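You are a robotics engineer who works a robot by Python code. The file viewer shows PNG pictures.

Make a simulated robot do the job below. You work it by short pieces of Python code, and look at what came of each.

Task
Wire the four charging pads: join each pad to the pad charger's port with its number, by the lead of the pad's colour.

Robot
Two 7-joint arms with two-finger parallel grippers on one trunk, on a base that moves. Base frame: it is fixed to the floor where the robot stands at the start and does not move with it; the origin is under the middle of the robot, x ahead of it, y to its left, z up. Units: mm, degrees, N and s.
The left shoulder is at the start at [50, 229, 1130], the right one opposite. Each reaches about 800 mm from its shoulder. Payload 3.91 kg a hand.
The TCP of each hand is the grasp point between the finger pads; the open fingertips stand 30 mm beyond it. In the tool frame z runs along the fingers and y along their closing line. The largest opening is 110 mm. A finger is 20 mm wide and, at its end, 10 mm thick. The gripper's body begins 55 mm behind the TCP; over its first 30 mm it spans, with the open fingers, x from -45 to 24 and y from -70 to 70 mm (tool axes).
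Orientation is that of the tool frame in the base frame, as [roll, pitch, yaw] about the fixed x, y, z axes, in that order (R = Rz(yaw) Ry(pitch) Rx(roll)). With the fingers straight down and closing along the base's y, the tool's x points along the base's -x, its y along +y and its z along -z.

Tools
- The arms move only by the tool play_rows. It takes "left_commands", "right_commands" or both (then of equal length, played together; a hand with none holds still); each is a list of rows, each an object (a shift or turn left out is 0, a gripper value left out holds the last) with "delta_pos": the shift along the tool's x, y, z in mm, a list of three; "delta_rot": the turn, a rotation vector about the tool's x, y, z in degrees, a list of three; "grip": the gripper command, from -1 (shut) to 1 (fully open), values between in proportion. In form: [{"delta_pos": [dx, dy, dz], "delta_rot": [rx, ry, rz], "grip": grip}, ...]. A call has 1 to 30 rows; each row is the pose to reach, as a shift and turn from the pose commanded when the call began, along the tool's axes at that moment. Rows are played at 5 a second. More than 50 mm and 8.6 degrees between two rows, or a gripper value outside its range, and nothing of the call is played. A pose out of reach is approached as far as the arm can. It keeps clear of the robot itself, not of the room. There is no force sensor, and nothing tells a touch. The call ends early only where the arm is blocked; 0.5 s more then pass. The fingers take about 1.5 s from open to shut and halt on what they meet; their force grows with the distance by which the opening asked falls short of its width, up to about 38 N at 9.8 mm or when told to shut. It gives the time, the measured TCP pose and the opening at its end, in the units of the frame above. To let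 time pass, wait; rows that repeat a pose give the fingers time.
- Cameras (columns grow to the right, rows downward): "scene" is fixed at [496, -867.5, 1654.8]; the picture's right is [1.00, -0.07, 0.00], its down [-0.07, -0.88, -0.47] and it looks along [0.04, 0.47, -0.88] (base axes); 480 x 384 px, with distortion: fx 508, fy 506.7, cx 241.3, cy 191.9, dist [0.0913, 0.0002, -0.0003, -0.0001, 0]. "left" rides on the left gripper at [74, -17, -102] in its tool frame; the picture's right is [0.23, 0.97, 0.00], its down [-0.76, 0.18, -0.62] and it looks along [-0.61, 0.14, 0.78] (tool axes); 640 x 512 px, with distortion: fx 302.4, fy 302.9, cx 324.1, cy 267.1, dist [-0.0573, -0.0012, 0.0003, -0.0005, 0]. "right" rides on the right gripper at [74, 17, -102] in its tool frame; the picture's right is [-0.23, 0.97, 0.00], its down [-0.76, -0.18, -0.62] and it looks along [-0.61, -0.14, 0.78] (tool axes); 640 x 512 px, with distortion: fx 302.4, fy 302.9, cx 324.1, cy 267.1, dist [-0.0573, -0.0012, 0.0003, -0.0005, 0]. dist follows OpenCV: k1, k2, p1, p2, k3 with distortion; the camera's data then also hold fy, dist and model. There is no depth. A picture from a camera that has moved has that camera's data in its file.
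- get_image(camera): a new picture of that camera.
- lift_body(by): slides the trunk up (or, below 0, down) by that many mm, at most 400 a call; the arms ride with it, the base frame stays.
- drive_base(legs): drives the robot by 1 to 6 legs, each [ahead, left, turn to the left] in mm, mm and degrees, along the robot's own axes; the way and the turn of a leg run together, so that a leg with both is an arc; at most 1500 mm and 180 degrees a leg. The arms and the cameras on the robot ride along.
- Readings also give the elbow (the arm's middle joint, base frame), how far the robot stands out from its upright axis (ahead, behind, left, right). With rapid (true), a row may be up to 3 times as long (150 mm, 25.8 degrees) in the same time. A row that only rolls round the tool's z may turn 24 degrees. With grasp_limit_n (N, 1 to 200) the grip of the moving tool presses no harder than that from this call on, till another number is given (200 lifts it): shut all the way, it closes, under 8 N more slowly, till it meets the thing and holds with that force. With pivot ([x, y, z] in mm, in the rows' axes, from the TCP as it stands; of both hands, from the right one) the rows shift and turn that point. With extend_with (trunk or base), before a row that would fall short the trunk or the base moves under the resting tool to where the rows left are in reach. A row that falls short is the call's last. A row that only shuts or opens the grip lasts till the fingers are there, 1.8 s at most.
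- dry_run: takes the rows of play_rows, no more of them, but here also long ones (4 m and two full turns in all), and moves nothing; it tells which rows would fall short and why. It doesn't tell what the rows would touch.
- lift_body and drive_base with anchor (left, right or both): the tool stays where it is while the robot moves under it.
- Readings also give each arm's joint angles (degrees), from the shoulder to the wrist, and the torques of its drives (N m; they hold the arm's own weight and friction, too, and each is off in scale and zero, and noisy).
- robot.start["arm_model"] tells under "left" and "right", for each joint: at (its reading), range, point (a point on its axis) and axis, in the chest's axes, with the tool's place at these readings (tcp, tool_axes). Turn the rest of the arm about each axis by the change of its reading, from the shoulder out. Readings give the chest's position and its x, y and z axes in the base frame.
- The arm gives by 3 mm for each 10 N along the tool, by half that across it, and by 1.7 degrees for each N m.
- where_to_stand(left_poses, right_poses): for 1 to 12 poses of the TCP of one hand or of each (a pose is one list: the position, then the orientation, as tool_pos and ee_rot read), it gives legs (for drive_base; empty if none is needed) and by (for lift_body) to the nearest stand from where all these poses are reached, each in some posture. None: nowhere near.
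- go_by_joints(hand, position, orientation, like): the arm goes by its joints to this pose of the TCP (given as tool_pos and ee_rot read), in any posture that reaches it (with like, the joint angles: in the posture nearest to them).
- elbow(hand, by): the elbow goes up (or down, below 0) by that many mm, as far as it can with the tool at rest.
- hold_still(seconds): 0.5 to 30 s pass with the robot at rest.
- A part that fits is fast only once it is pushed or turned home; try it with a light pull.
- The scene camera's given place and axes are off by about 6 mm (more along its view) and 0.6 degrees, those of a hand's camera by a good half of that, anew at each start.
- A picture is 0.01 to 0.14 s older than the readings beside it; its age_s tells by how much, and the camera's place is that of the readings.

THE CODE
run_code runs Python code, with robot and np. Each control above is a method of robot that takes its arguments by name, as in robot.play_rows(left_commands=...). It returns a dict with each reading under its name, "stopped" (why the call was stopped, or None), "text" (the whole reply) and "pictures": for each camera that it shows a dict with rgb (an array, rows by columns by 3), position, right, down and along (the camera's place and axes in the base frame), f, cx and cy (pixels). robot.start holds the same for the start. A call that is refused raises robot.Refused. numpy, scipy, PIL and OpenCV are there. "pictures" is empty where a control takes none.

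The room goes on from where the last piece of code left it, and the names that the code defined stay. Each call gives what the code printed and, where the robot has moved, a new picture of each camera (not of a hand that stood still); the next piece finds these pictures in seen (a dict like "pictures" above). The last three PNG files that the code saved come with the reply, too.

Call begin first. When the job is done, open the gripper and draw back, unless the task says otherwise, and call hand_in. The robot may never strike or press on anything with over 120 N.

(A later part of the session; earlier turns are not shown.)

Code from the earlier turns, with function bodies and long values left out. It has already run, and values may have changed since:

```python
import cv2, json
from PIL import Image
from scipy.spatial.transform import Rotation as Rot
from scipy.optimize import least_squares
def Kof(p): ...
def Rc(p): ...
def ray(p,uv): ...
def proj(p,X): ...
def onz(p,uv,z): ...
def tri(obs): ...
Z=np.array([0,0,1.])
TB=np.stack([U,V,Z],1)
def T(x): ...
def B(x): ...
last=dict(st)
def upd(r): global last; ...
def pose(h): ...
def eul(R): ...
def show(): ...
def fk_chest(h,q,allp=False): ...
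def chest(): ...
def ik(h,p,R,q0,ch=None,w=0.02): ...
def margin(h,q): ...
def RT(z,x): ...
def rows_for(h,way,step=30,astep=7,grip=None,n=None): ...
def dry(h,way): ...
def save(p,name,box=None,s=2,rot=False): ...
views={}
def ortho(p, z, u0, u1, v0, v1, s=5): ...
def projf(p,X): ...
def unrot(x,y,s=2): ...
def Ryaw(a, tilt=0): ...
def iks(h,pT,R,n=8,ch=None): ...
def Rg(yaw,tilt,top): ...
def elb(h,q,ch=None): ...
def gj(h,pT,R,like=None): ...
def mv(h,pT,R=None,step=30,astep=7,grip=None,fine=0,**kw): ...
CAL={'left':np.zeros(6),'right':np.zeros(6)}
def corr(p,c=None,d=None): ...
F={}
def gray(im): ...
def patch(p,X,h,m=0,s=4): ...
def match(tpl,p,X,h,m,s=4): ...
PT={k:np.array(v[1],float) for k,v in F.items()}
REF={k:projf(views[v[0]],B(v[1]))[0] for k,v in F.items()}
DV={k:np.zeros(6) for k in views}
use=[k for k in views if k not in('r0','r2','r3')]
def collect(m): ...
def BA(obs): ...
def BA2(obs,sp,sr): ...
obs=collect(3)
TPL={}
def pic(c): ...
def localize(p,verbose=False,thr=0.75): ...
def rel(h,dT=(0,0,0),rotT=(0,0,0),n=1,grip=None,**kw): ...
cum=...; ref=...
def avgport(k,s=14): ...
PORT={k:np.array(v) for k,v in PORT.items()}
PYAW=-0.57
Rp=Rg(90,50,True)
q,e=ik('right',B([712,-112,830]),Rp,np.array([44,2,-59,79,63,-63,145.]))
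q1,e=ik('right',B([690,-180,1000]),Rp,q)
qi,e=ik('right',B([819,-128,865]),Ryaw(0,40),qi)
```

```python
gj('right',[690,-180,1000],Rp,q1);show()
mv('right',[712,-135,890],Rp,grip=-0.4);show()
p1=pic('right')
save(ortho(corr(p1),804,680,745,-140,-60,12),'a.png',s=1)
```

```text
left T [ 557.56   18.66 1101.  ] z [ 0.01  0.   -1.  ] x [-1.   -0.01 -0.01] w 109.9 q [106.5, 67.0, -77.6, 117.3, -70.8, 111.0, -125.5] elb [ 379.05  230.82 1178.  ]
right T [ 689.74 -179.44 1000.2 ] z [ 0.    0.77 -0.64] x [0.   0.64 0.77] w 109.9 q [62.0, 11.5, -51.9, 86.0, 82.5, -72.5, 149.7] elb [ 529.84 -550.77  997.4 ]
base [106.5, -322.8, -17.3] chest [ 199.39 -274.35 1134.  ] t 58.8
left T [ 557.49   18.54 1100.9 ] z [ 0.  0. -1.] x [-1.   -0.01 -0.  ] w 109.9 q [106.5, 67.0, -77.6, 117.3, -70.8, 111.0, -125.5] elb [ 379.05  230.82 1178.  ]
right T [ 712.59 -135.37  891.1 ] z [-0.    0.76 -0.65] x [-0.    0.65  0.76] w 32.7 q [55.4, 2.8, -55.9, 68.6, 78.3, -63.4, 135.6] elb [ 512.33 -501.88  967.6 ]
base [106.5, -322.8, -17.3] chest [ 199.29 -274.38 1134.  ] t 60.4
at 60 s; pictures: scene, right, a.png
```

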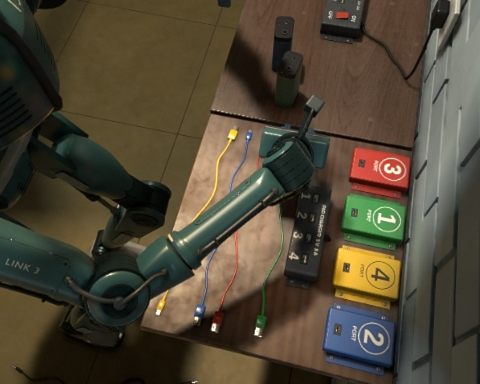

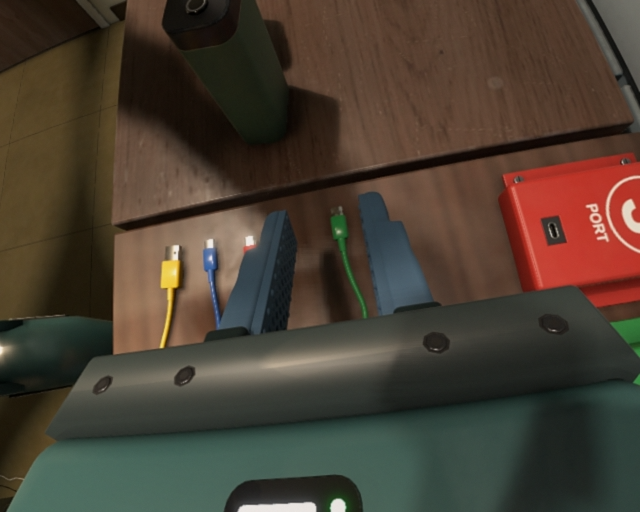

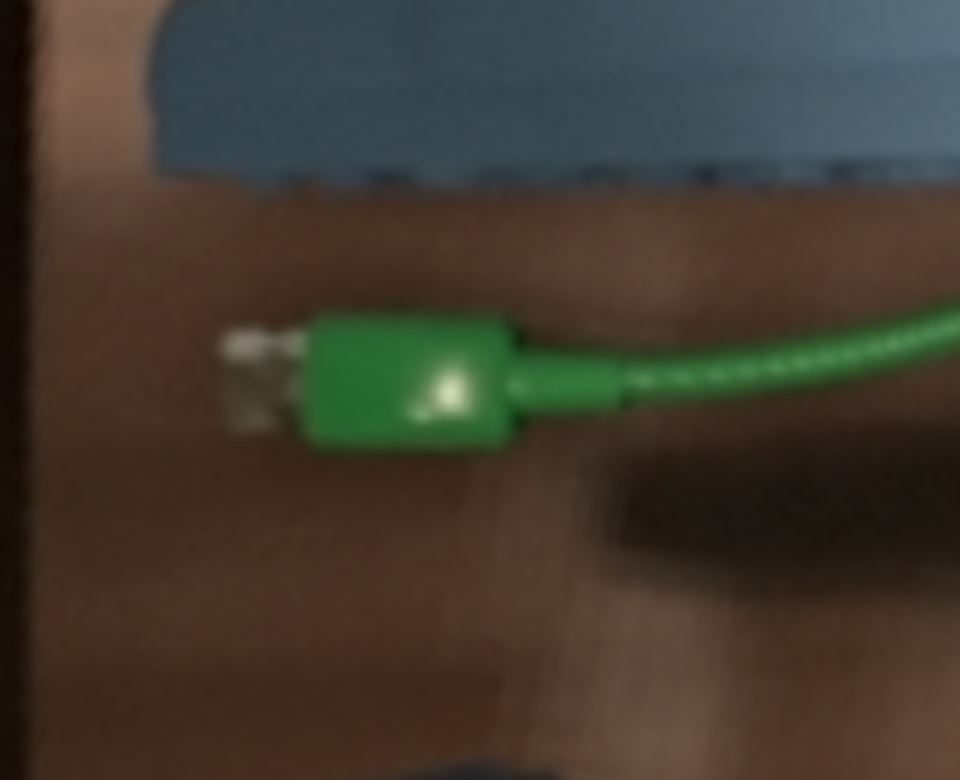

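```python
def mount(h):
    p=pic(h);tp,R=pose(h);return R.T@(p['position']-tp),R.T@Rc(p)
MNT={}
for h,sg in(('left',-1),('right',1)):
    t,Rm=mount(h);print(h,t,Rm.T)
    al=-np.array([74,17*sg,-102.]);al/=np.linalg.norm(al);ri=np.cross(al,[0,0,1.]);ri/=np.linalg.norm(ri)
    if ri[1]<0:ri=-ri
    Rn=np.stack([ri,np.cross(al,ri),al],1);print(Rn.T,np.degrees(Rot.from_matrix(Rn.T@Rm).magnitude()))
    MNT[h]=(np.array([74,17*sg,-102.]),Rn)
def toolcam(p):
    # the picture's camera in its own tool frame
    t,Rm=MNT[p['cam']];return corr({**p,'position':t,'right':Rm[:,0],'down':Rm[:,1],'along':Rm[:,2]})
def overlay(p,segs,box,s=6,col=(0,255,255)):
    im=cv2.resize(p['rgb'][box[1]:box[3],box[0]:box[2]],None,fx=s,fy=s,interpolation=cv2.INTER_CUBIC)
    for sg in segs:
        uv=(projf(p,np.array(sg,float))-box[:2]+.5)*s-.5
        cv2.polylines(im,[np.round(uv*16).astype(np.int32)],False,col,1,cv2.LINE_AA,4)
    return im
w=32.7/2
segs=[[[10,y,-10],[10,y,30],[-10,y,30],[-10,y,-10]] for y in(w,-w)]
save(overlay(toolcam(p1),segs,(220,170,440,340),6),'a.png',s=1)
# table height from wood texture
for va,vb in[('c2','r8'),('c3','r9'),('c5','r12')]:
    out=[]
    for z in range(794,808,1):
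        a=gray(ortho(corr(views[va],d=DV[va]),z,680,725,-330,-200,2));b=gray(ortho(corr(views[vb],d=DV[vb]),z,680,725,-330,-200,2))
        out.append(np.corrcoef(a.ravel(),b.ravel())[0,1])
    print(np.array(out))
```

```text
left [  74.53  -16.65 -101.69] [[ 0.22  0.97 -0.  ]
 [-0.76  0.18 -0.62]
 [-0.61  0.14  0.78]]
[[ 0.22  0.97 -0.  ]
 [-0.78  0.18 -0.6 ]
 [-0.58  0.13  0.8 ]] 1.9154766216588903
right [  73.36   17.18 -101.34] [[-0.23  0.97  0.  ]
 [-0.76 -0.18 -0.62]
 [-0.61 -0.14  0.78]]
[[-0.22  0.97  0.  ]
 [-0.78 -0.18 -0.6 ]
 [-0.58 -0.13  0.8 ]] 1.8252318089372683
[-0.06 -0.04 -0.02 -0.01  0.02  0.04  0.07  0.1   0.13  0.16  0.19  0.2   0.2   0.19]
[ 0.01  0.01  0.    0.   -0.   -0.   -0.   -0.   -0.   -0.   -0.   -0.    0.    0.01]
[0.06 0.05 0.04 0.03 0.02 0.02 0.03 0.05 0.08 0.11 0.14 0.16 0.18 0.18]
at 60 s; pictures: a.png
```

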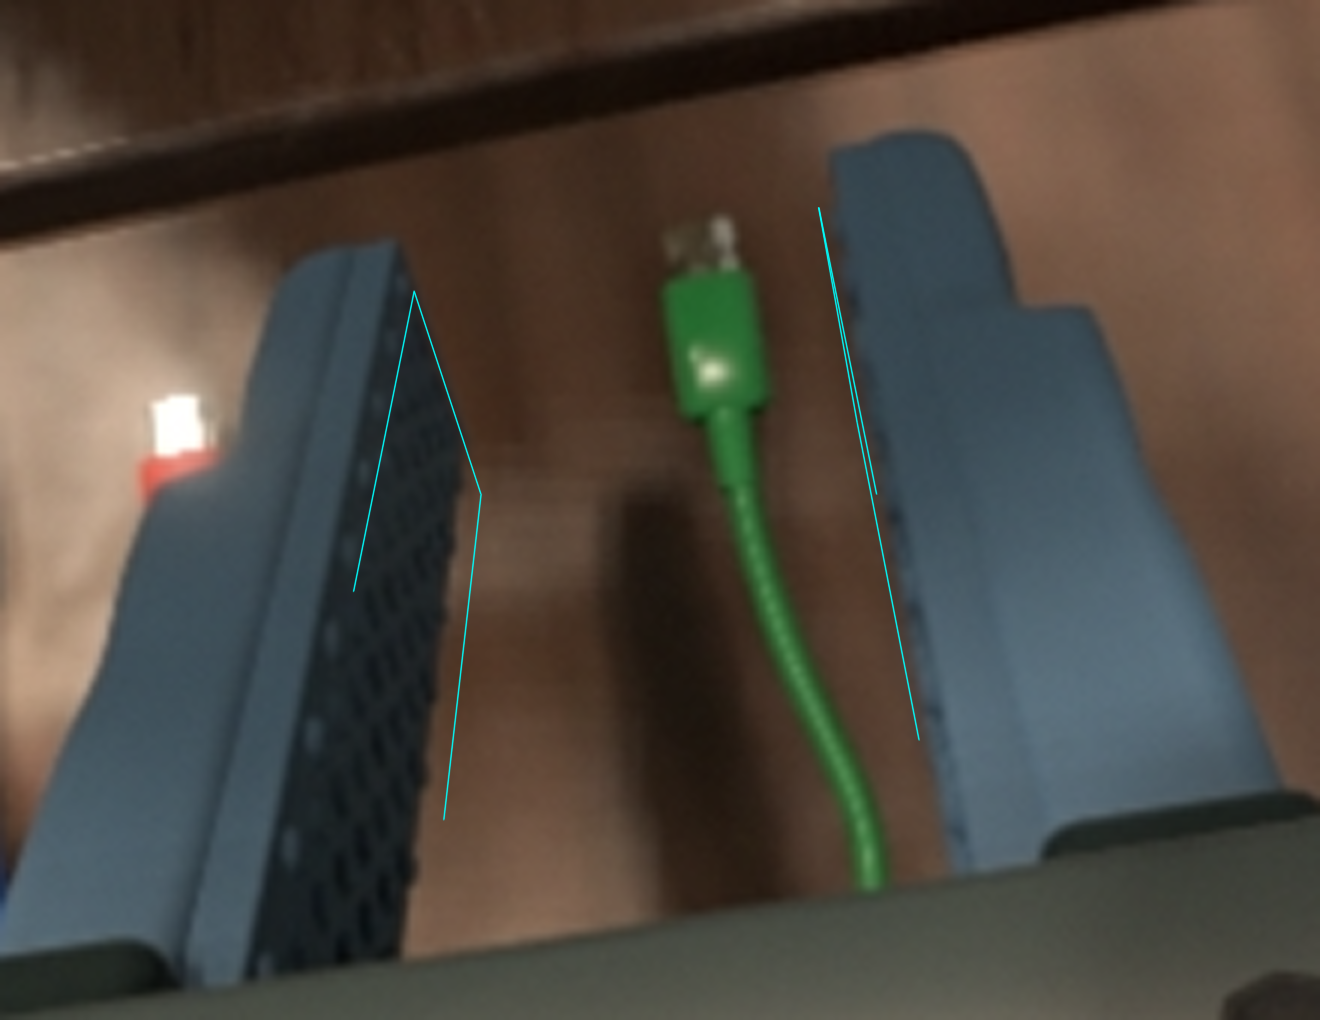

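```python
for h,sg in(('left',-1),('right',1)):
    al=np.array([-0.6078,-0.1425*sg,0.7812]);al/=np.linalg.norm(al);ri=np.cross(al,[0,0,1.]);ri/=np.linalg.norm(ri)
    if ri[1]<0:ri=-ri
    Rn=np.stack([ri,np.cross(al,ri),al],1);t,Rm=mount(h);print(np.degrees(Rot.from_matrix(Rn.T@Rm).magnitude()))
    MNT[h]=(np.array([74,17*sg,-102.]),Rn)
save(overlay(toolcam(p1),segs,(220,170,440,340),6),'a.png',s=1)
cv=lambda v:corr(views[v],d=DV[v])
L1=localize(p1,True)[0]
ims=[ortho(p,804,695,730,-120,-70,10) for p in (L1,cv('c3'),cv('c4'),cv('r9'),cv('r10'),cv('c7'))]
save(np.vstack([np.hstack(ims[:3]),np.hstack(ims[3:])]),'b.png',s=1)
ims=[ortho(p,800,730,810,-200,-80,4) for p in (L1,cv('c3'),cv('c4'),cv('r9'),cv('r10'),cv('r12'))]
save(np.vstack([np.hstack(ims[:3]),np.hstack(ims[3:])]),'c.png',s=1)
```

```text
0.21305328850904937
0.18497335382384883
loc ['rP', 'rS'] [ 0.74 -0.52 -0.1 ] [-0.02  0.03  0.02]
at 60 s; pictures: a.png, b.png, c.png
```

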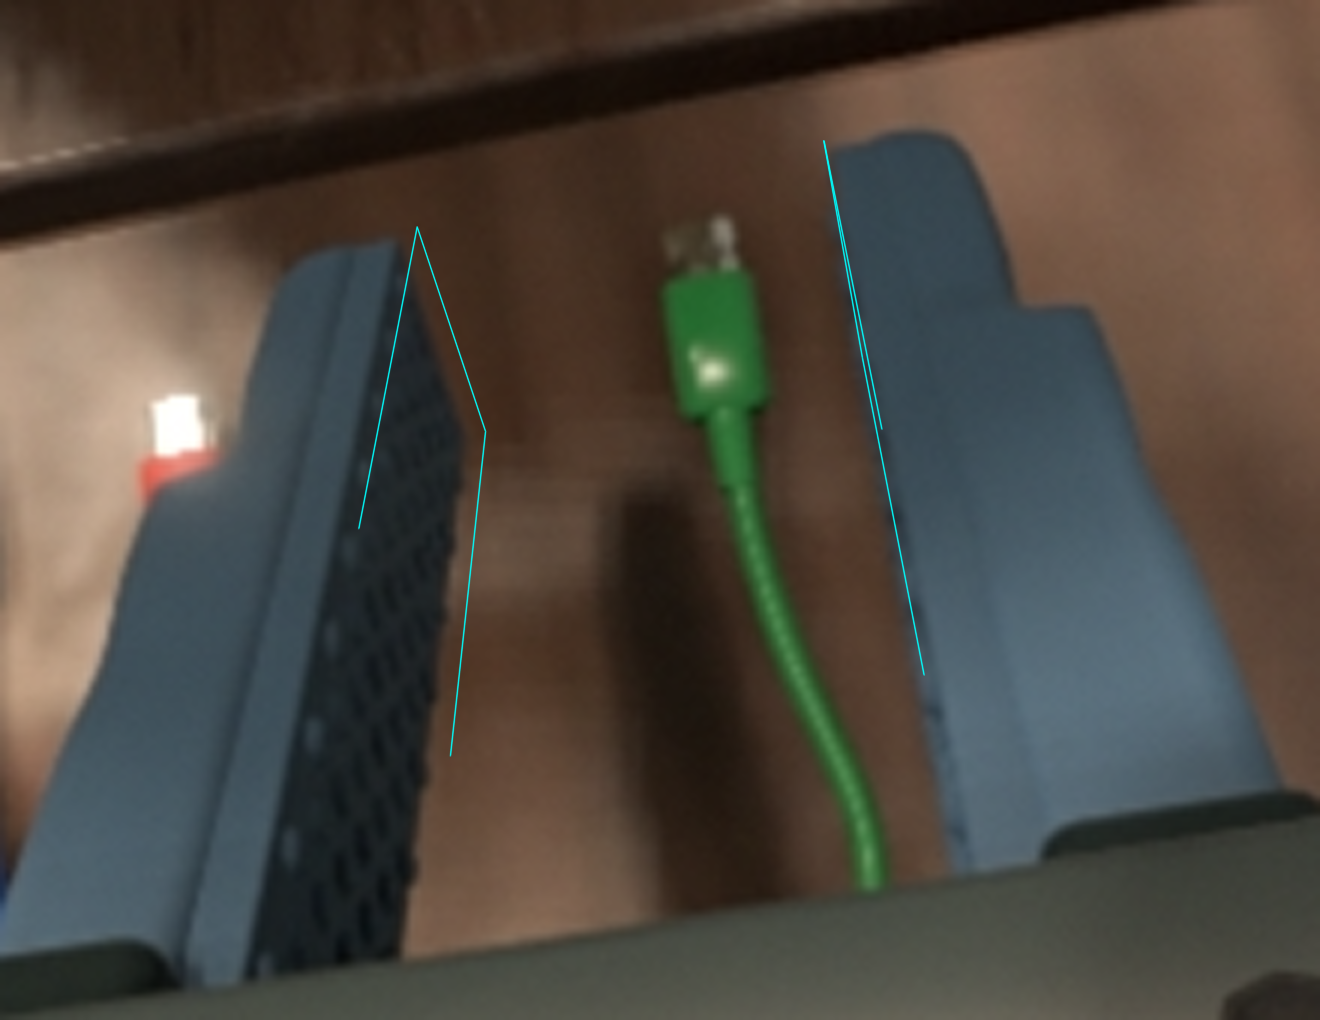

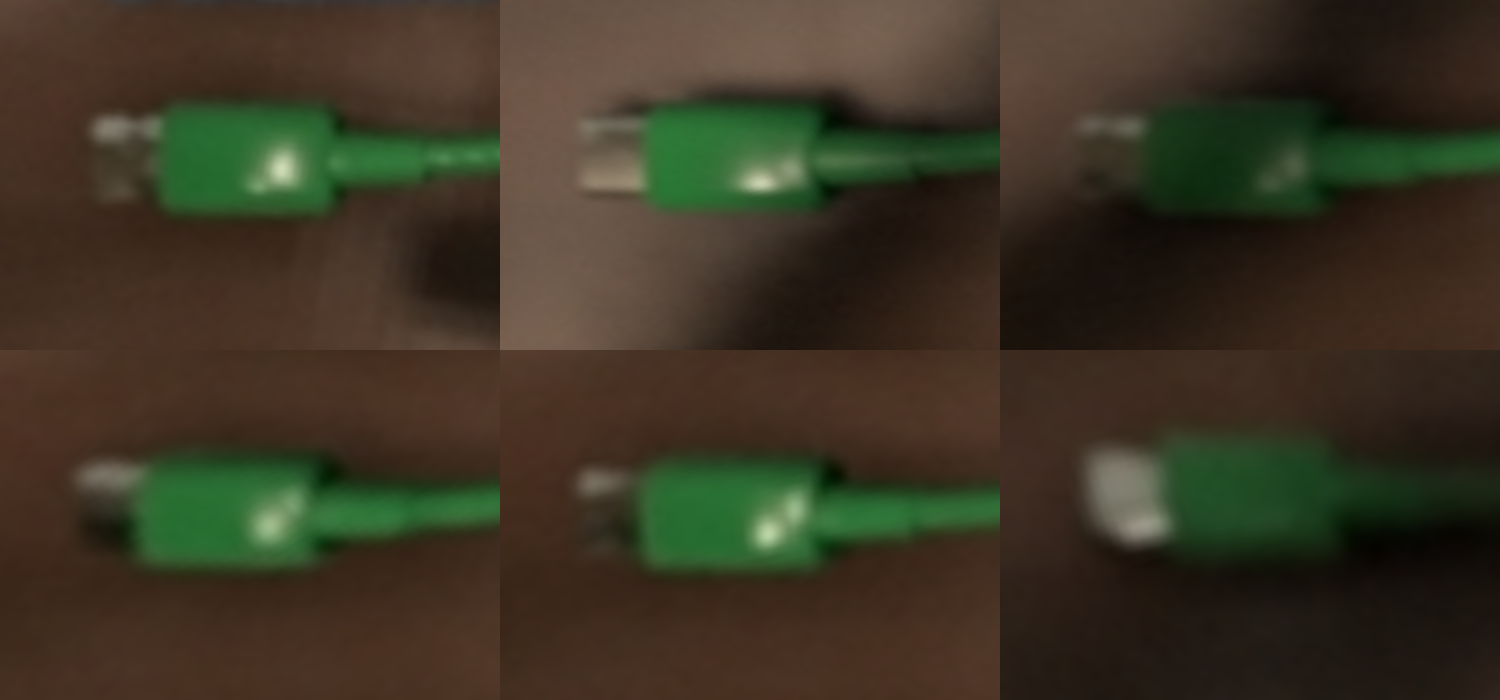

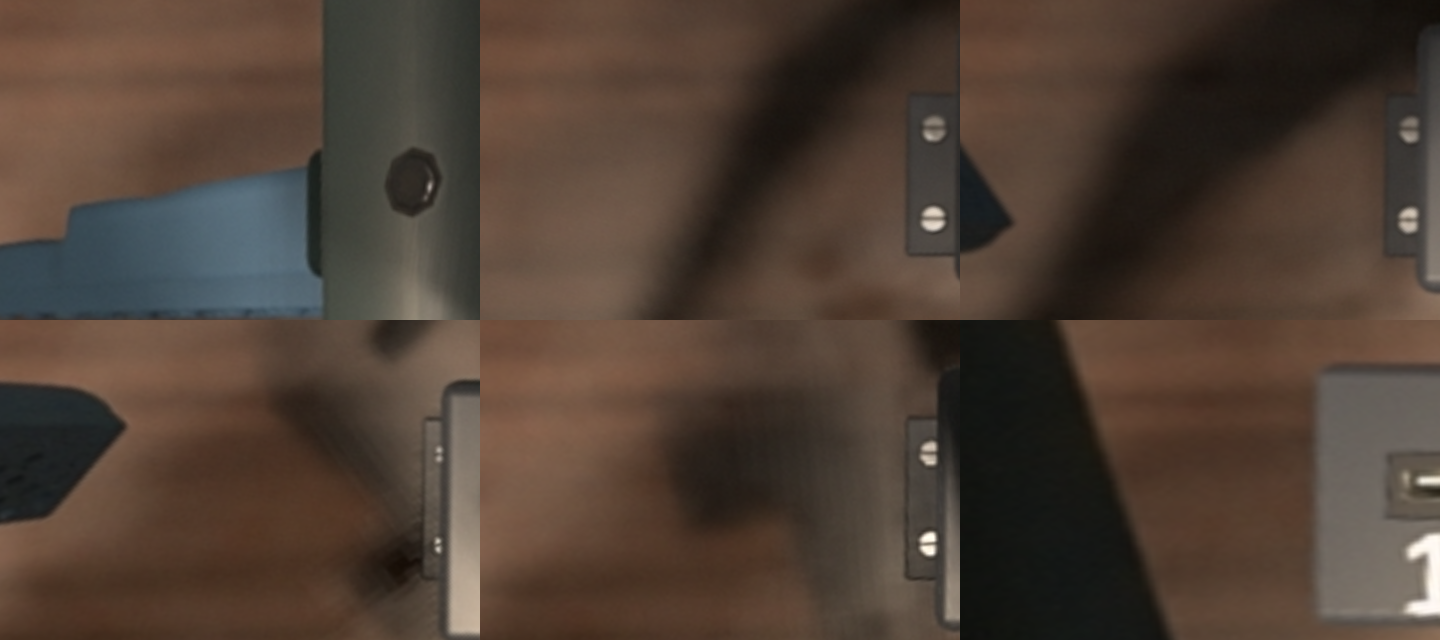

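```python
def cmask(im,c):
    f=im.astype(np.float32)+4;r,g,b=f[...,0],f[...,1],f[...,2];s=r+g+b
    if c=='g':return np.clip(((g-r)/s+0.02)/0.2,0,1)
    if c=='b':return np.clip(((b-r)/s+0.05)/0.25,0,1)
    if c=='r':return np.clip(((r-g)/s-0.25)/0.2,0,1)
    if c=='y':return np.clip(((g-b)/s-0.13)/0.15,0,1)
rowsA=[]
for v in use+['r2','r3']:
    p=corr(views[v],d=DV[v]);cp=T(p['position'])
    for vv in(-150,-200,-300,-340,-400):
        im=ortho(p,804,675,735,vv-2,vv+2,5);m=cmask(im,'g').mean(1);m[m<0.3]=0
        if 8<m.sum()<35 and im.min(axis=2).min()>0:
            u=735-((np.arange(len(m))+.5)*m).sum()/m.sum()/5
            rowsA.append((vv,v,u,(u-cp[0])/(cp[2]-804),(vv-cp[1])/(cp[2]-804)))
for vv in(-150,-200,-300,-340,-400):
    a=np.array([r[2:] for r in rowsA if r[0]==vv]);print(vv,[(r[1],round(r[2],1),round(r[3],2)) for r in rowsA if r[0]==vv])
    print('  fit',np.polyfit(a[:,1],a[:,0],1))
ims=[ortho(cv(v),806,810,860,-215,-155,7) for v in('c1','c2','c3','r8','r9','r10')]
save(np.vstack([np.hstack(ims[:3]),np.hstack(ims[3:])]),'c.png',s=1)
```

```text
-150 [('c1', np.float64(721.6), np.float64(0.05)), ('c4', np.float64(721.4), np.float64(-0.11)), ('c7', np.float64(722.0), np.float64(0.45)), ('r4', np.float64(721.6), np.float64(0.09)), ('r5', np.float64(721.5), np.float64(-0.18)), ('r6', np.float64(721.7), np.float64(0.06)), ('r8', np.float64(721.5), np.float64(-0.39)), ('r9', np.float64(721.4), np.float64(-0.32)), ('r10', np.float64(721.0), np.float64(-0.23)), ('r11', np.float64(721.6), np.float64(0.04)), ('r12', np.float64(721.6), np.float64(-0.19)), ('r3', np.float64(716.1), np.float64(1.56))]
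  fit [ -2.58 721.25]
-200 [('c1', np.float64(711.7), np.float64(0.01)), ('c7', np.float64(711.7), np.float64(0.41)), ('r4', np.float64(711.6), np.float64(0.04)), ('r6', np.float64(711.6), np.float64(-0.0)), ('r8', np.float64(711.5), np.float64(-0.45)), ('r9', np.float64(711.6), np.float64(-0.37)), ('r10', np.float64(711.5), np.float64(-0.27)), ('r11', np.float64(711.7), np.float64(0.0)), ('r12', np.float64(711.5), np.float64(-0.24)), ('r3', np.float64(713.4), np.float64(1.5))]
  fit [  0.96 711.72]
-300 [('c6', np.float64(721.1), np.float64(0.31)), ('c7', np.float64(721.2), np.float64(0.45)), ('r1', np.float64(720.7), np.float64(0.65)), ('r4', np.float64(721.0), np.float64(0.09)), ('r5', np.float64(720.9), np.float64(-0.19)), ('r6', np.float64(721.1), np.float64(0.05)), ('r7', np.float64(721.1), np.float64(-0.0)), ('r8', np.float64(721.0), np.float64(-0.4)), ('r9', np.float64(720.7), np.float64(-0.32)), ('r11', np.float64(720.9), np.float64(0.04)), ('r12', np.float64(721.2), np.float64(-0.19))]
  fit [  0.   720.99]
-340 [('c7', np.float64(722.0), np.float64(0.45)), ('r1', np.float64(721.8), np.float64(0.65)), ('r4', np.float64(722.1), np.float64(0.1)), ('r6', np.float64(722.1), np.float64(0.06)), ('r7', np.float64(722.1), np.float64(0.0)), ('r8', np.float64(722.1), np.float64(-0.39)), ('r11', np.float64(722.0), np.float64(0.04)), ('r12', np.float64(722.0), np.float64(-0.19)), ('r3', np.float64(720.1), np.float64(1.64))]
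  fit [ -0.98 722.07]
-400 [('c7', np.float64(707.0), np.float64(0.4)), ('r7', np.float64(707.2), np.float64(-0.06)), ('r2', np.float64(703.3), np.float64(2.55)), ('r3', np.float64(705.1), np.float64(1.31))]
  fit [ -1.55 707.29]
at 60 s; pictures: c.png
```

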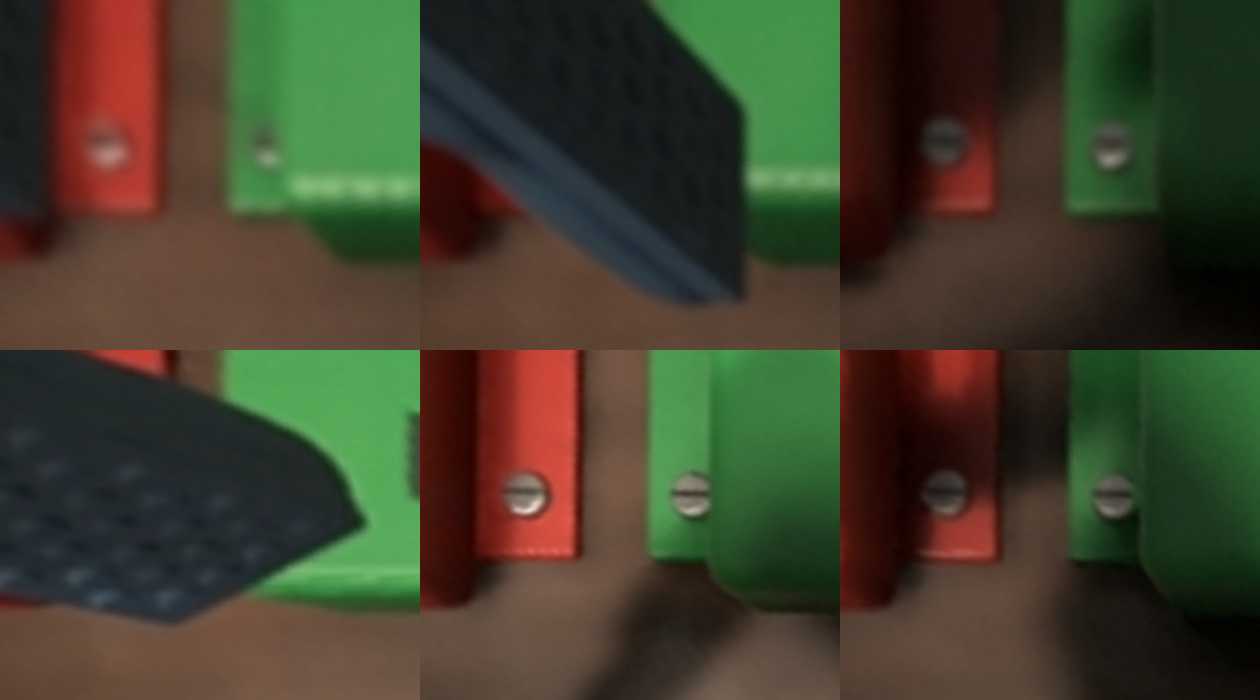

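```python
ZT=802.1
def G(w): return float(np.clip(w/55-1,-1,1))
def vtool(p,loc=True):
    # tool pose from the (localized) camera
    q=localize(p)[0] if loc else corr(p); tc=toolcam(p)
    R=Rc(q)@Rc(tc).T; return T(q['position']-R@tc['position']),R,q
mv('right',[714,-115,845],Rp,grip=G(26),step=20)
p=pic('right');tp,R,q=vtool(p);print(tp,T(pose('right')[0]),T(R[:,2]),T(R[:,1]))
save(ortho(q,805.3,690,740,-130,-70,12),'a.png',s=1)
```

```text
[ 712.84 -114.54  842.49] [ 713.42 -115.17  842.2 ] [ 0.    0.77 -0.64] [ 1. -0.  0.]
at 61 s; pictures: scene, right, a.png
```

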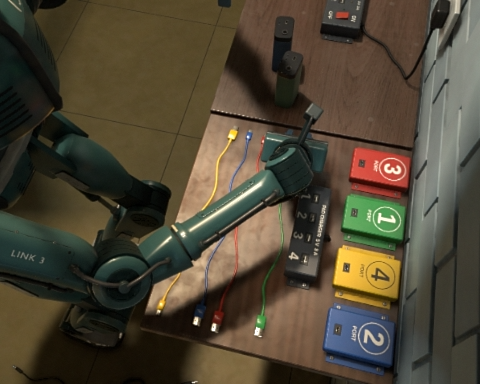

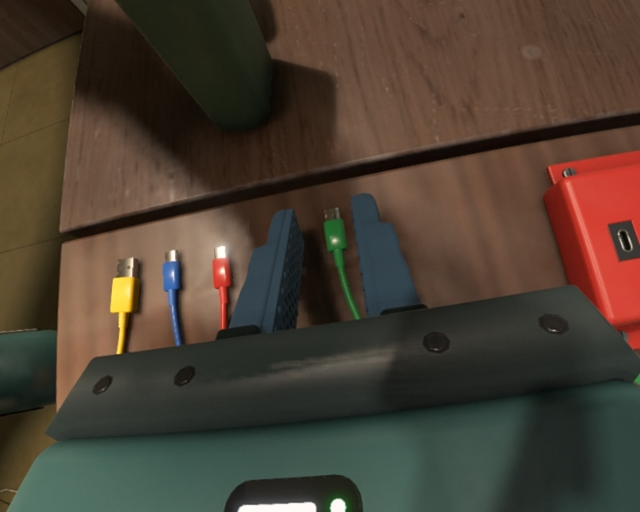

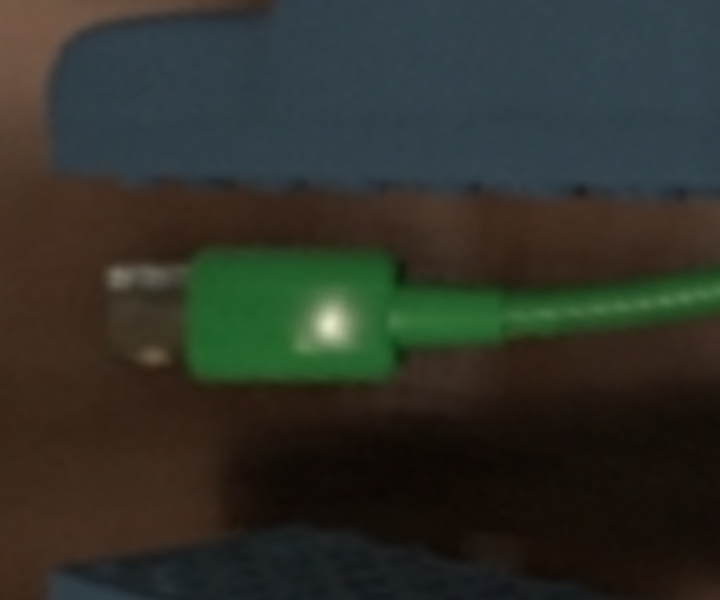

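```python
rel('right',(0.9,-0.7,-13.0),n=3)
p=pic('right');tp,R,q=vtool(p);print(tp,T(pose('right')[0]))
def grip(h,g,n=1,**kw):
    return upd(robot.play_rows(**{h+'_commands':[{'grip':g}]*n},**kw))
a=p
grip('right',G(15));grip('right',-1,3,grasp_limit_n=200);print(last['right_width'])
p=pic('right');tp,R,q=vtool(p);print(tp,T(pose('right')[0]))
save(np.hstack([a['rgb'][170:310,260:410],p['rgb'][170:310,260:410]]),'a.png',s=5)
```

```text
[ 712.88 -115.32  829.48] [ 715.53 -115.55  830.  ]
9.8
[ 712.81 -115.43  829.48] [ 715.56 -115.65  830.  ]
at 64 s; pictures: scene, right, a.png
```

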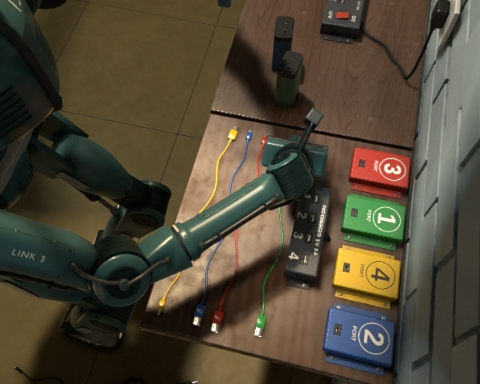

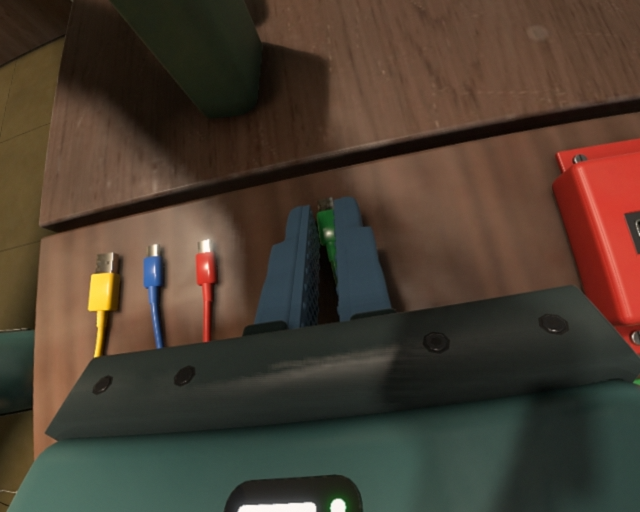

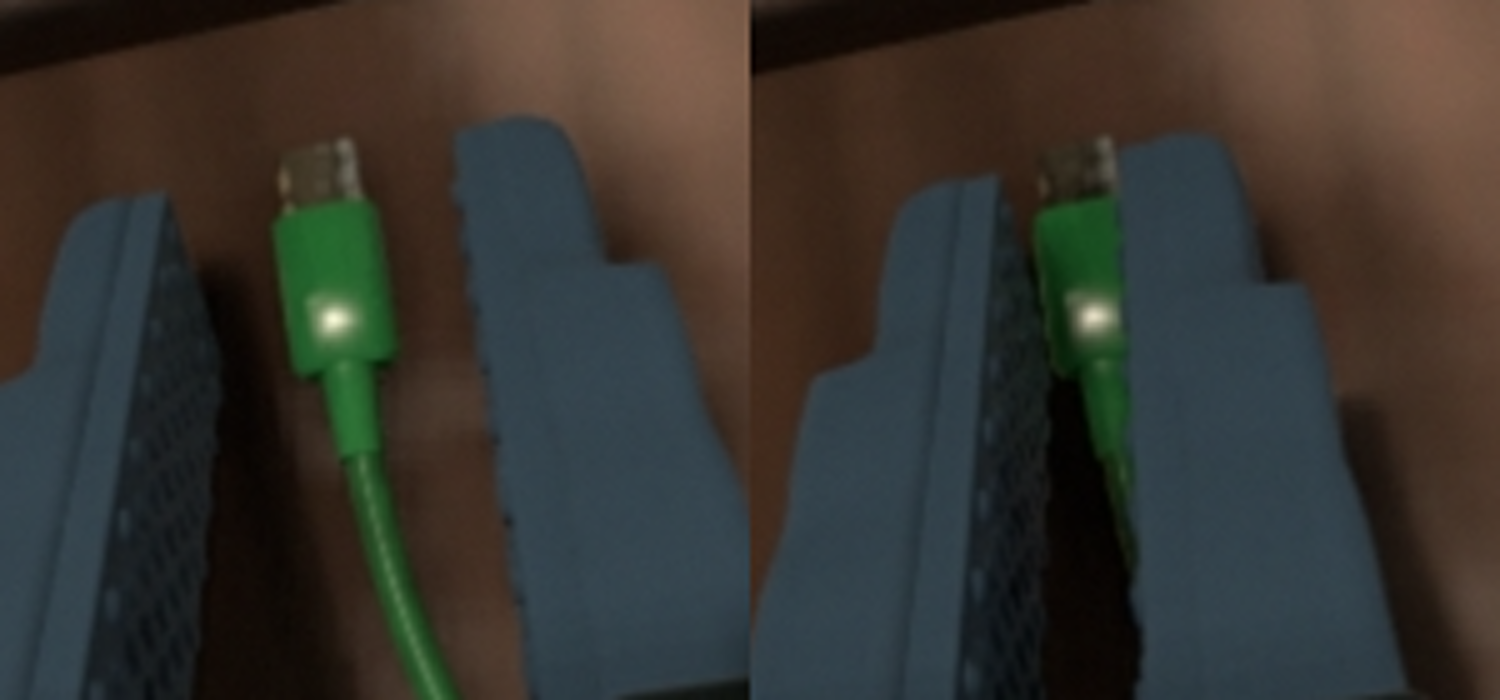

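```python
hold0=p
rel('right',(0,-10,50),n=4)
p=pic('right')
save(np.hstack([hold0['rgb'][170:310,260:410],p['rgb'][170:310,260:410]]),'a.png',s=5)
Ri=Ryaw(PYAW,40)
print(dry('right',[([720,-160,930],Rp),([790,-236,950],Ri),([818,-236,862],Ri)]))
show()
```

```text
every row is in reach
left T [ 557.49   18.54 1100.9 ] z [ 0.  0. -1.] x [-1.   -0.01 -0.  ] w 109.9 q [106.5, 67.0, -77.6, 117.3, -70.9, 111.0, -125.5] elb [ 378.61  235.19 1176.2 ]
right T [ 715.   -125.79  881.  ] z [-0.    0.77 -0.64] x [-0.    0.64  0.77] w 9.8 q [55.1, 1.1, -56.2, 65.8, 78.2, -62.1, 134.2] elb [ 515.76 -490.19  964.2 ]
base [106.5, -322.8, -17.3] chest [ 199.29 -274.38 1134.5 ] t 65.2
at 65 s; pictures: scene, right, a.png
```

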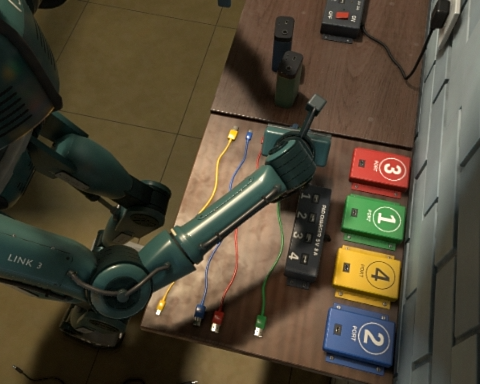

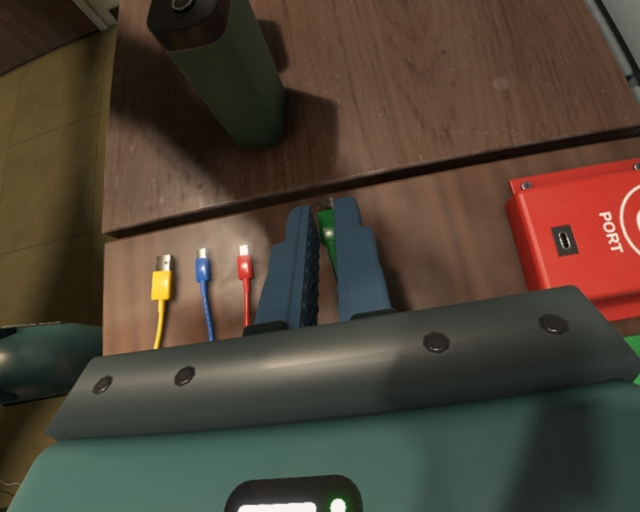

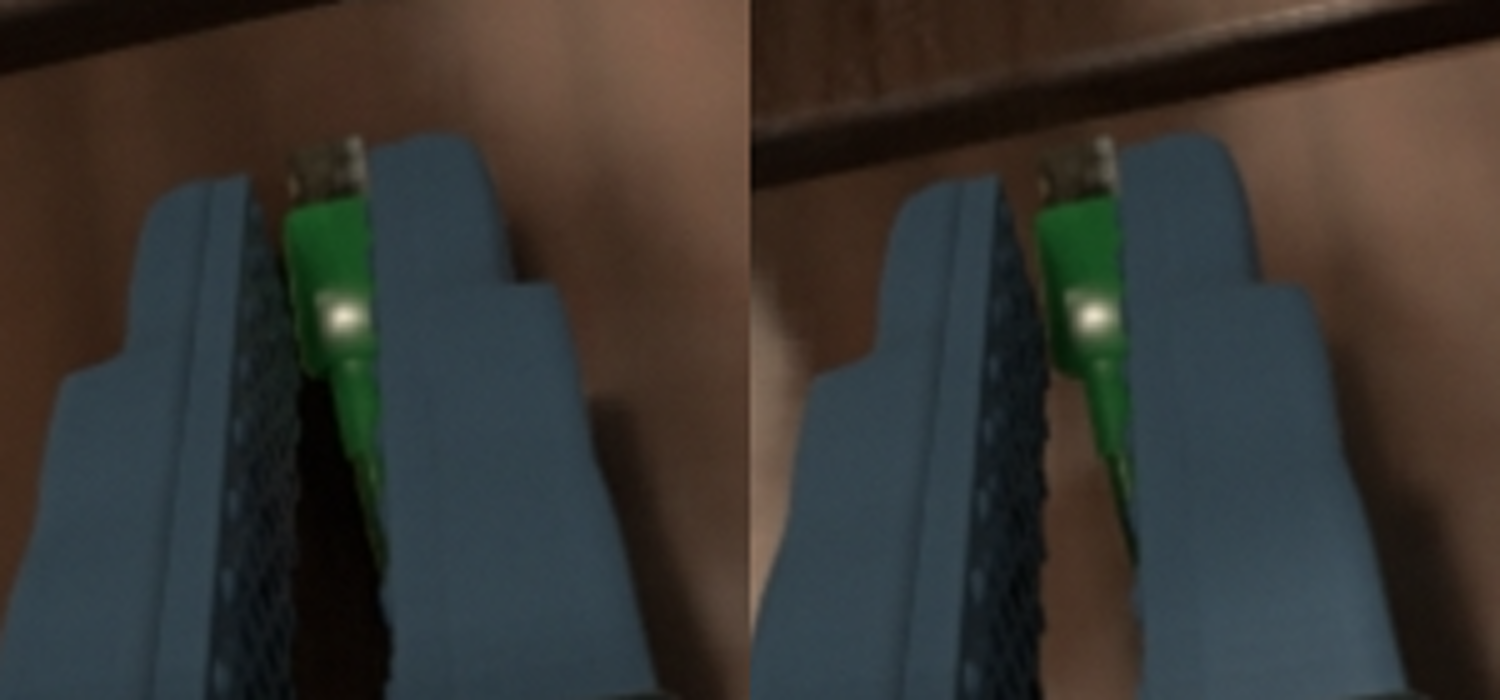

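```python
mv('right',[720,-150,950],Rp,step=20)
mv('right',[790,-236,940],Ri,step=20,astep=6);show()
p=pic('right')
save(np.hstack([hold0['rgb'][170:310,260:410],p['rgb'][170:310,260:410]]),'a.png',s=5)
```

```text
left T [ 557.46   18.63 1100.9 ] z [ 0.  0. -1.] x [-1.   -0.01 -0.  ] w 109.9 q [106.2, 67.2, -77.7, 117.6, -71.1, 110.7, -125.5] elb [ 378.6   234.87 1180.8 ]
right T [ 791.16 -234.56  939.8 ] z [ 0.64 -0.01 -0.77] x [-0.77  0.01 -0.64] w 9.9 q [83.5, 5.9, -90.6, 77.9, 44.8, -77.2, 78.6] elb [ 558.26 -512.7  1101.1 ]
base [106.5, -322.8, -17.3] chest [ 200.12 -274.02 1137.7 ] t 70.8
at 71 s; pictures: scene, right, a.png
```

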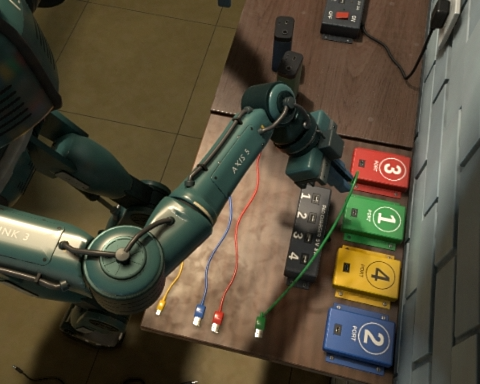

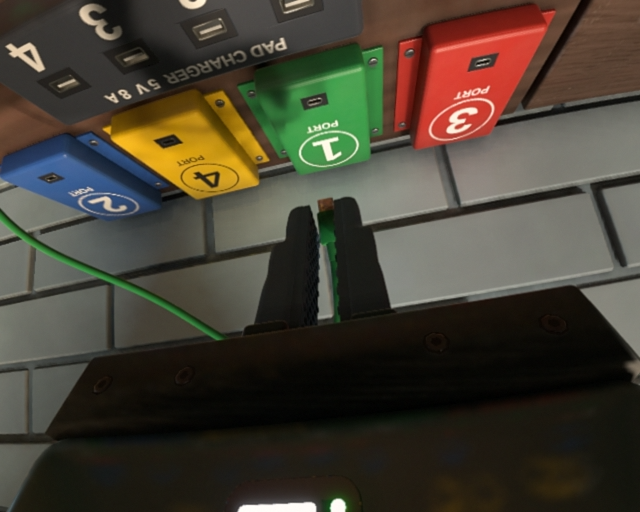

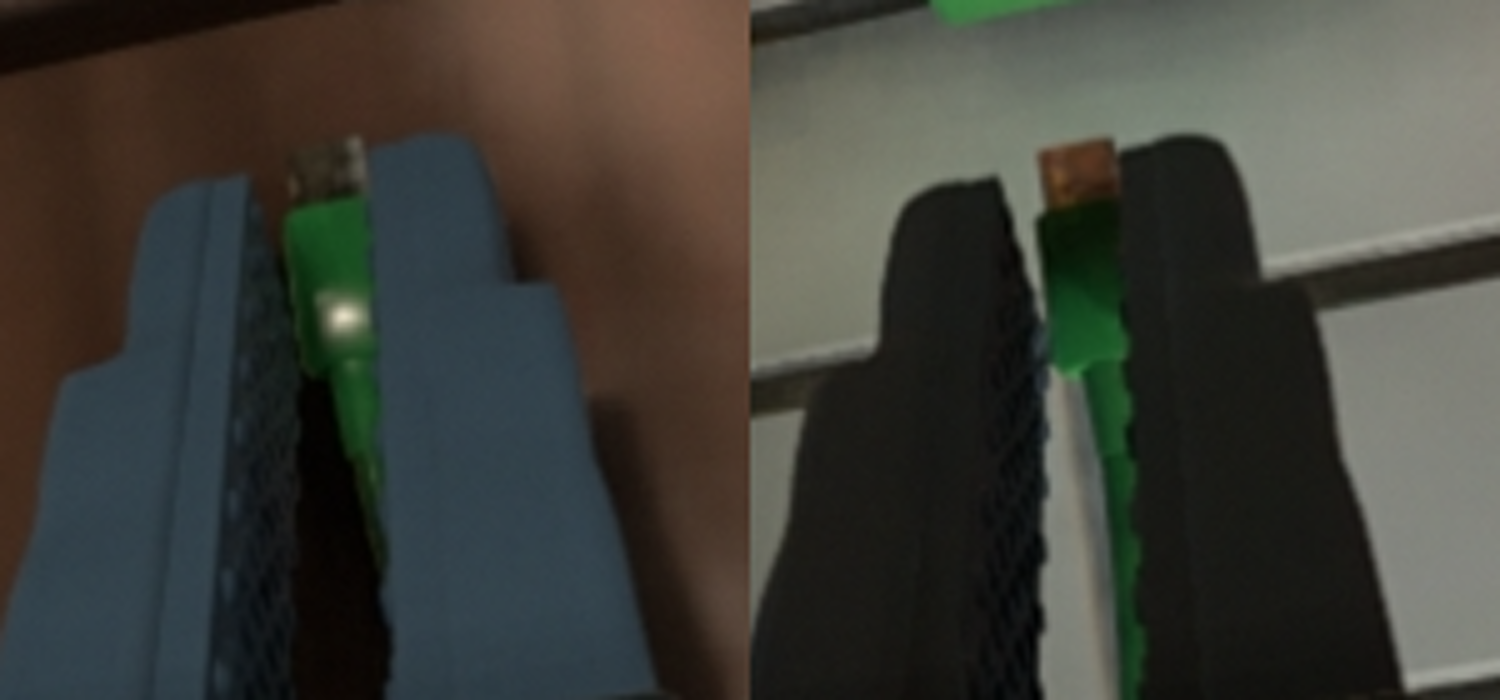

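```python
def plugframe(th,a,b,c):
    t=np.radians(th);pv=np.array([np.sin(t),0,np.cos(t)]);nv=np.array([np.cos(t),0,-np.sin(t)]);wv=np.array([0,1.,0])
    return a*pv+b*nv+c*wv,np.stack([wv,nv,pv],1)
DIM={'C':dict(sw=8.25,st=2.4,sl=6.7,bw=11,bt=6.4,bl=17.5),'A':dict(sw=12,st=4.5,sl=12,bw=16,bt=8,bl=21)}
def boxsegs(o,M,w,t,l0,l1):
    c=lambda i,j,l:o+M@np.array([i*w/2,j*t/2,-l])
    S_=[[c(-1,-1,l),c(1,-1,l),c(1,1,l),c(-1,1,l),c(-1,-1,l)] for l in(l0,l1)]
    return S_+[[c(i,j,l0),c(i,j,l1)] for i in(-1,1) for j in(-1,1)]
def plugsegs(o,M,k):
    d=DIM[k];return boxsegs(o,M,d['sw'],d['st'],0,d['sl'])+boxsegs(o,M,d['bw'],d['bt'],d['sl'],d['sl']+d['bl'])
tipo,tipM=plugframe(40,35.9,-24.2,0.5)
save(overlay(toolcam(p),plugsegs(tipo,tipM,'C'),(300,185,355,260),14),'a.png',s=1)
tp,R,q=vtool(p);print(tp,tp+T(R@tipo),localize(p,True)[2])
```

```text
loc ['d3', 'd4', 'PAD', '5V', '8A', 'gP', 'rP', 'yP', 'bP', 'gD', 'rD', 'yD', 'gS', 'rS', 'yS', 'bS'] [ 1.66 -1.35  1.11] [-0.02 -0.21  0.03]
[ 792.82 -235.82  939.84] [ 816.9  -235.67  903.85] 16
at 71 s; pictures: a.png
```

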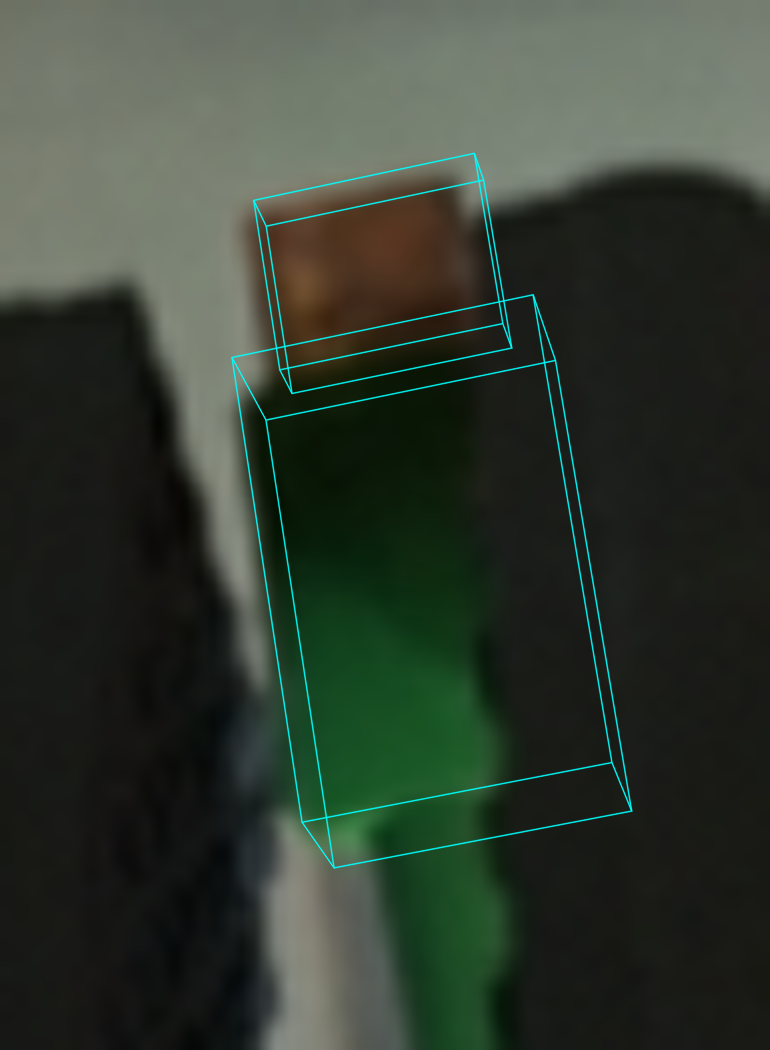

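```python
tipo,tipM=plugframe(40,35.3,-24.2,0.0)
def tipnow(h,verbose=True):
    p=pic(h);q,d,n=localize(p);tc=toolcam(p);R=Rc(q)@Rc(tc).T;tp=T(q['position']-R@tc['position'])
    tip=tp+T(R@tipo);M=TB.T@R@tipM
    return tip,M,p,q,n
def perr(k,tip,M):
    # wanted: p=-Z, w=+-port width dir
    wd=np.array([-np.sin(np.radians(PYAW)),np.cos(np.radians(PYAW)),0]);wd*=np.sign(wd@M[:,0])
    nd=np.cross(wd,-Z);nd*=np.sign(nd@M[:,1])
    rv=np.degrees(Rot.from_matrix(np.stack([wd,nd,-Z],1)@M.T).as_rotvec())
    return tip-PORT[k],rv
def servo(h,k,hz,off=(0,0),its=4,tol=0.3,rot=True):
    for i in range(its+1):
        tip,M,p,q,n=tipnow(h);e,rv=perr(k,tip,M);d=np.array([off[0],off[1],hz])-e
        print('  tip',e,'rot',rv,'n',n)
        if i==its or (np.abs(d[:2]).max()<tol and abs(d[2])<0.7 and (not rot or np.abs(rv).max()<0.6)):break
        if not rot or np.abs(rv).max()<0.5: rv=rv*0
        rel(h,d,rv,n=max(1,int(np.ceil(np.linalg.norm(d)/15)),int(np.ceil(np.linalg.norm(rv)/5))),pivot=tipo.tolist())
    return tip,M,p,q
tip,M,p,q=servo('right','g',10,its=2)
Ro=Ryaw(-75,50)
print(dry('left',[([720,-20,1080],Ryaw(-60,30)),([815,-100,905],Ro)]))
for s_ in iks('left',[815,-100,905],Ro,5):print(s_,elb('left',s_[1]))
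```

```text
tip [-23.28  -0.04  80.47] rot [ 0.05 -0.23  0.19] n 16
  tip [ 0.3   0.36 10.58] rot [ 0.09 -0.17  0.19] n 12
  tip [ 0.08 -0.08 10.61] rot [ 0.08 -0.16  0.18] n 12
left hand would fall short: row 1, 2 (row 1: joint 7 at its end (1 is at the shoulder); short by 61.0 mm and 25.0 degrees; another posture of the arm reaches the last pose; with extend_with the robot looks for a place from which the rows are in reach)
(np.float64(54.274582660212715), array([ 70.1 ,  37.62, -72.61,  61.08, -60.92,  60.73, 112.56])) [ 491.4   130.9  1050.02]
(np.float64(42.88343960404028), array([ 58.  ,  31.62, -45.43,  61.08, -82.63,  72.12, 116.64])) [ 485.31  107.15 1000.01]
(np.float64(37.82407246175042), array([ 54.37,  27.86, -35.11,  61.07,  88.87, -77.18, -63.06])) [484.4   91.48 982.45]
(np.float64(22.232821729922208), array([ 48.59,  13.23,  -5.62,  61.07,  62.08, -92.77, -67.1 ])) [487.94  25.86 946.95]
at 73 s; pictures: scene, right
```

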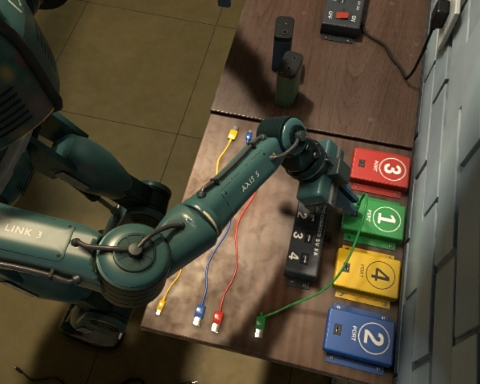

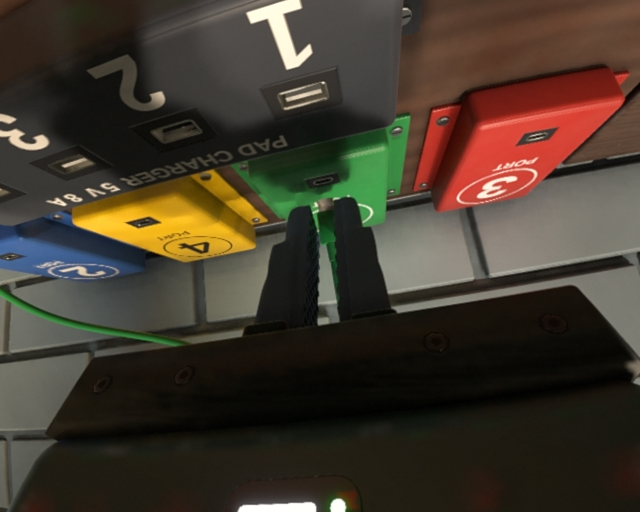

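```python
qo,e=ik('left',B([815,-100,905]),Ro,np.array([70,37,-72,61,119,-60,-67.]));print(qo,e)
q1,e=ik('left',B([700,-20,1080]),Ro,qo);print(q1,e)
gj('left',[700,-20,1080],Ro,q1);show()
print(dry('left',[([815,-80,1000],Ro),([815,-100,905],Ro)]))
mv('left',[815,-80,1000],Ro);mv('left',[815,-95,915],Ro,step=20);show()
pl=pic('left');ql=localize(pl,True)[0]
tip,M,p,q,n=tipnow('right');print(perr('g',tip,M))
def portsegs(k):
    w,t=(8.6,2.8) if k in 'rgby' else (12.5,5.1)
    wd=np.array([-np.sin(np.radians(PYAW)),np.cos(np.radians(PYAW)),0]);nd=np.cross(wd,Z)
    return [[B(PORT[k]+wd*i*w/2+nd*j*t/2) for i,j in[(-1,-1),(1,-1),(1,1),(-1,1),(-1,-1)]]]
def viewins(q,k,tip,M,name,hw=30,s=14,kind=None):
    kind=kind or('C' if k in 'rgby' else 'A')
    c=projf(q,B((tip+PORT[k])/2+[0,0,6]))[0].astype(int)
    box=(max(c[0]-hw,0),max(c[1]-hw,0),c[0]+hw,c[1]+hw)
    a=overlay(q,plugsegs(B(tip),TB@M,kind)+portsegs(k),box,s);b=overlay(q,[],box,s)
    im=np.hstack([a,b])
    if q['down'][2]>0: im=im[::-1,::-1]
    if name: Image.fromarray(np.ascontiguousarray(im)).save(name)
    return im
viewins(ql,'g',tip,M,'a.png');_=viewins(q,'g',tip,M,'b.png')
```

```text
[ 69.97  37.57 -72.31  61.08 118.83 -60.84 -67.36] 0.0001410023426836403
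[ 81.16  64.78 -65.45  92.44 124.05 -72.68 -49.19] 0.007679724711704651
left T [ 701.06  -21.32 1081.3 ] z [ 0.2  -0.74 -0.64] x [-0.17  0.62 -0.77] w 109.9 q [78.0, 64.4, -61.9, 92.6, 122.6, -73.4, -48.8] elb [ 396.36  225.19 1115.  ]
right T [ 814.62 -234.77  867.6 ] z [ 0.64 -0.01 -0.77] x [-0.77  0.01 -0.64] w 9.9 q [77.6, 2.6, -94.7, 67.0, 41.0, -67.8, 78.1] elb [ 554.45 -496.39 1068.1 ]
base [106.5, -322.8, -17.3] chest [ 199.68 -274.26 1136.7 ] t 77.7
every row is in reach
!! off left [-1.24  3.05 -3.1 ] 0.3 
left T [815.88 -96.52 916.2 ] z [ 0.19 -0.74 -0.64] x [-0.16  0.62 -0.77] w 109.9 q [68.2, 37.2, -66.5, 60.9, 114.8, -64.2, -66.0] elb [ 492.26  129.93 1045.3 ]
right T [ 814.35 -236.22  868.8 ] z [ 0.64 -0.01 -0.77] x [-0.77  0.01 -0.64] w 9.9 q [77.8, 2.7, -94.6, 67.1, 41.2, -68.0, 78.0] elb [ 554.45 -496.07 1066.8 ]
base [106.5, -322.8, -17.3] chest [ 199.61 -274.39 1134.  ] t 80.8
loc ['d1', 'gP', 'rP', 'gD', 'rD', 'rS'] [-0.39 -3.11  0.87] [ 0.01 -0.11  0.1 ]
(array([ 0.3 , -0.4 , 10.19]), array([ 0.07, -0.17,  0.2 ]))
at 81 s; pictures: scene, left, a.png, b.png
```

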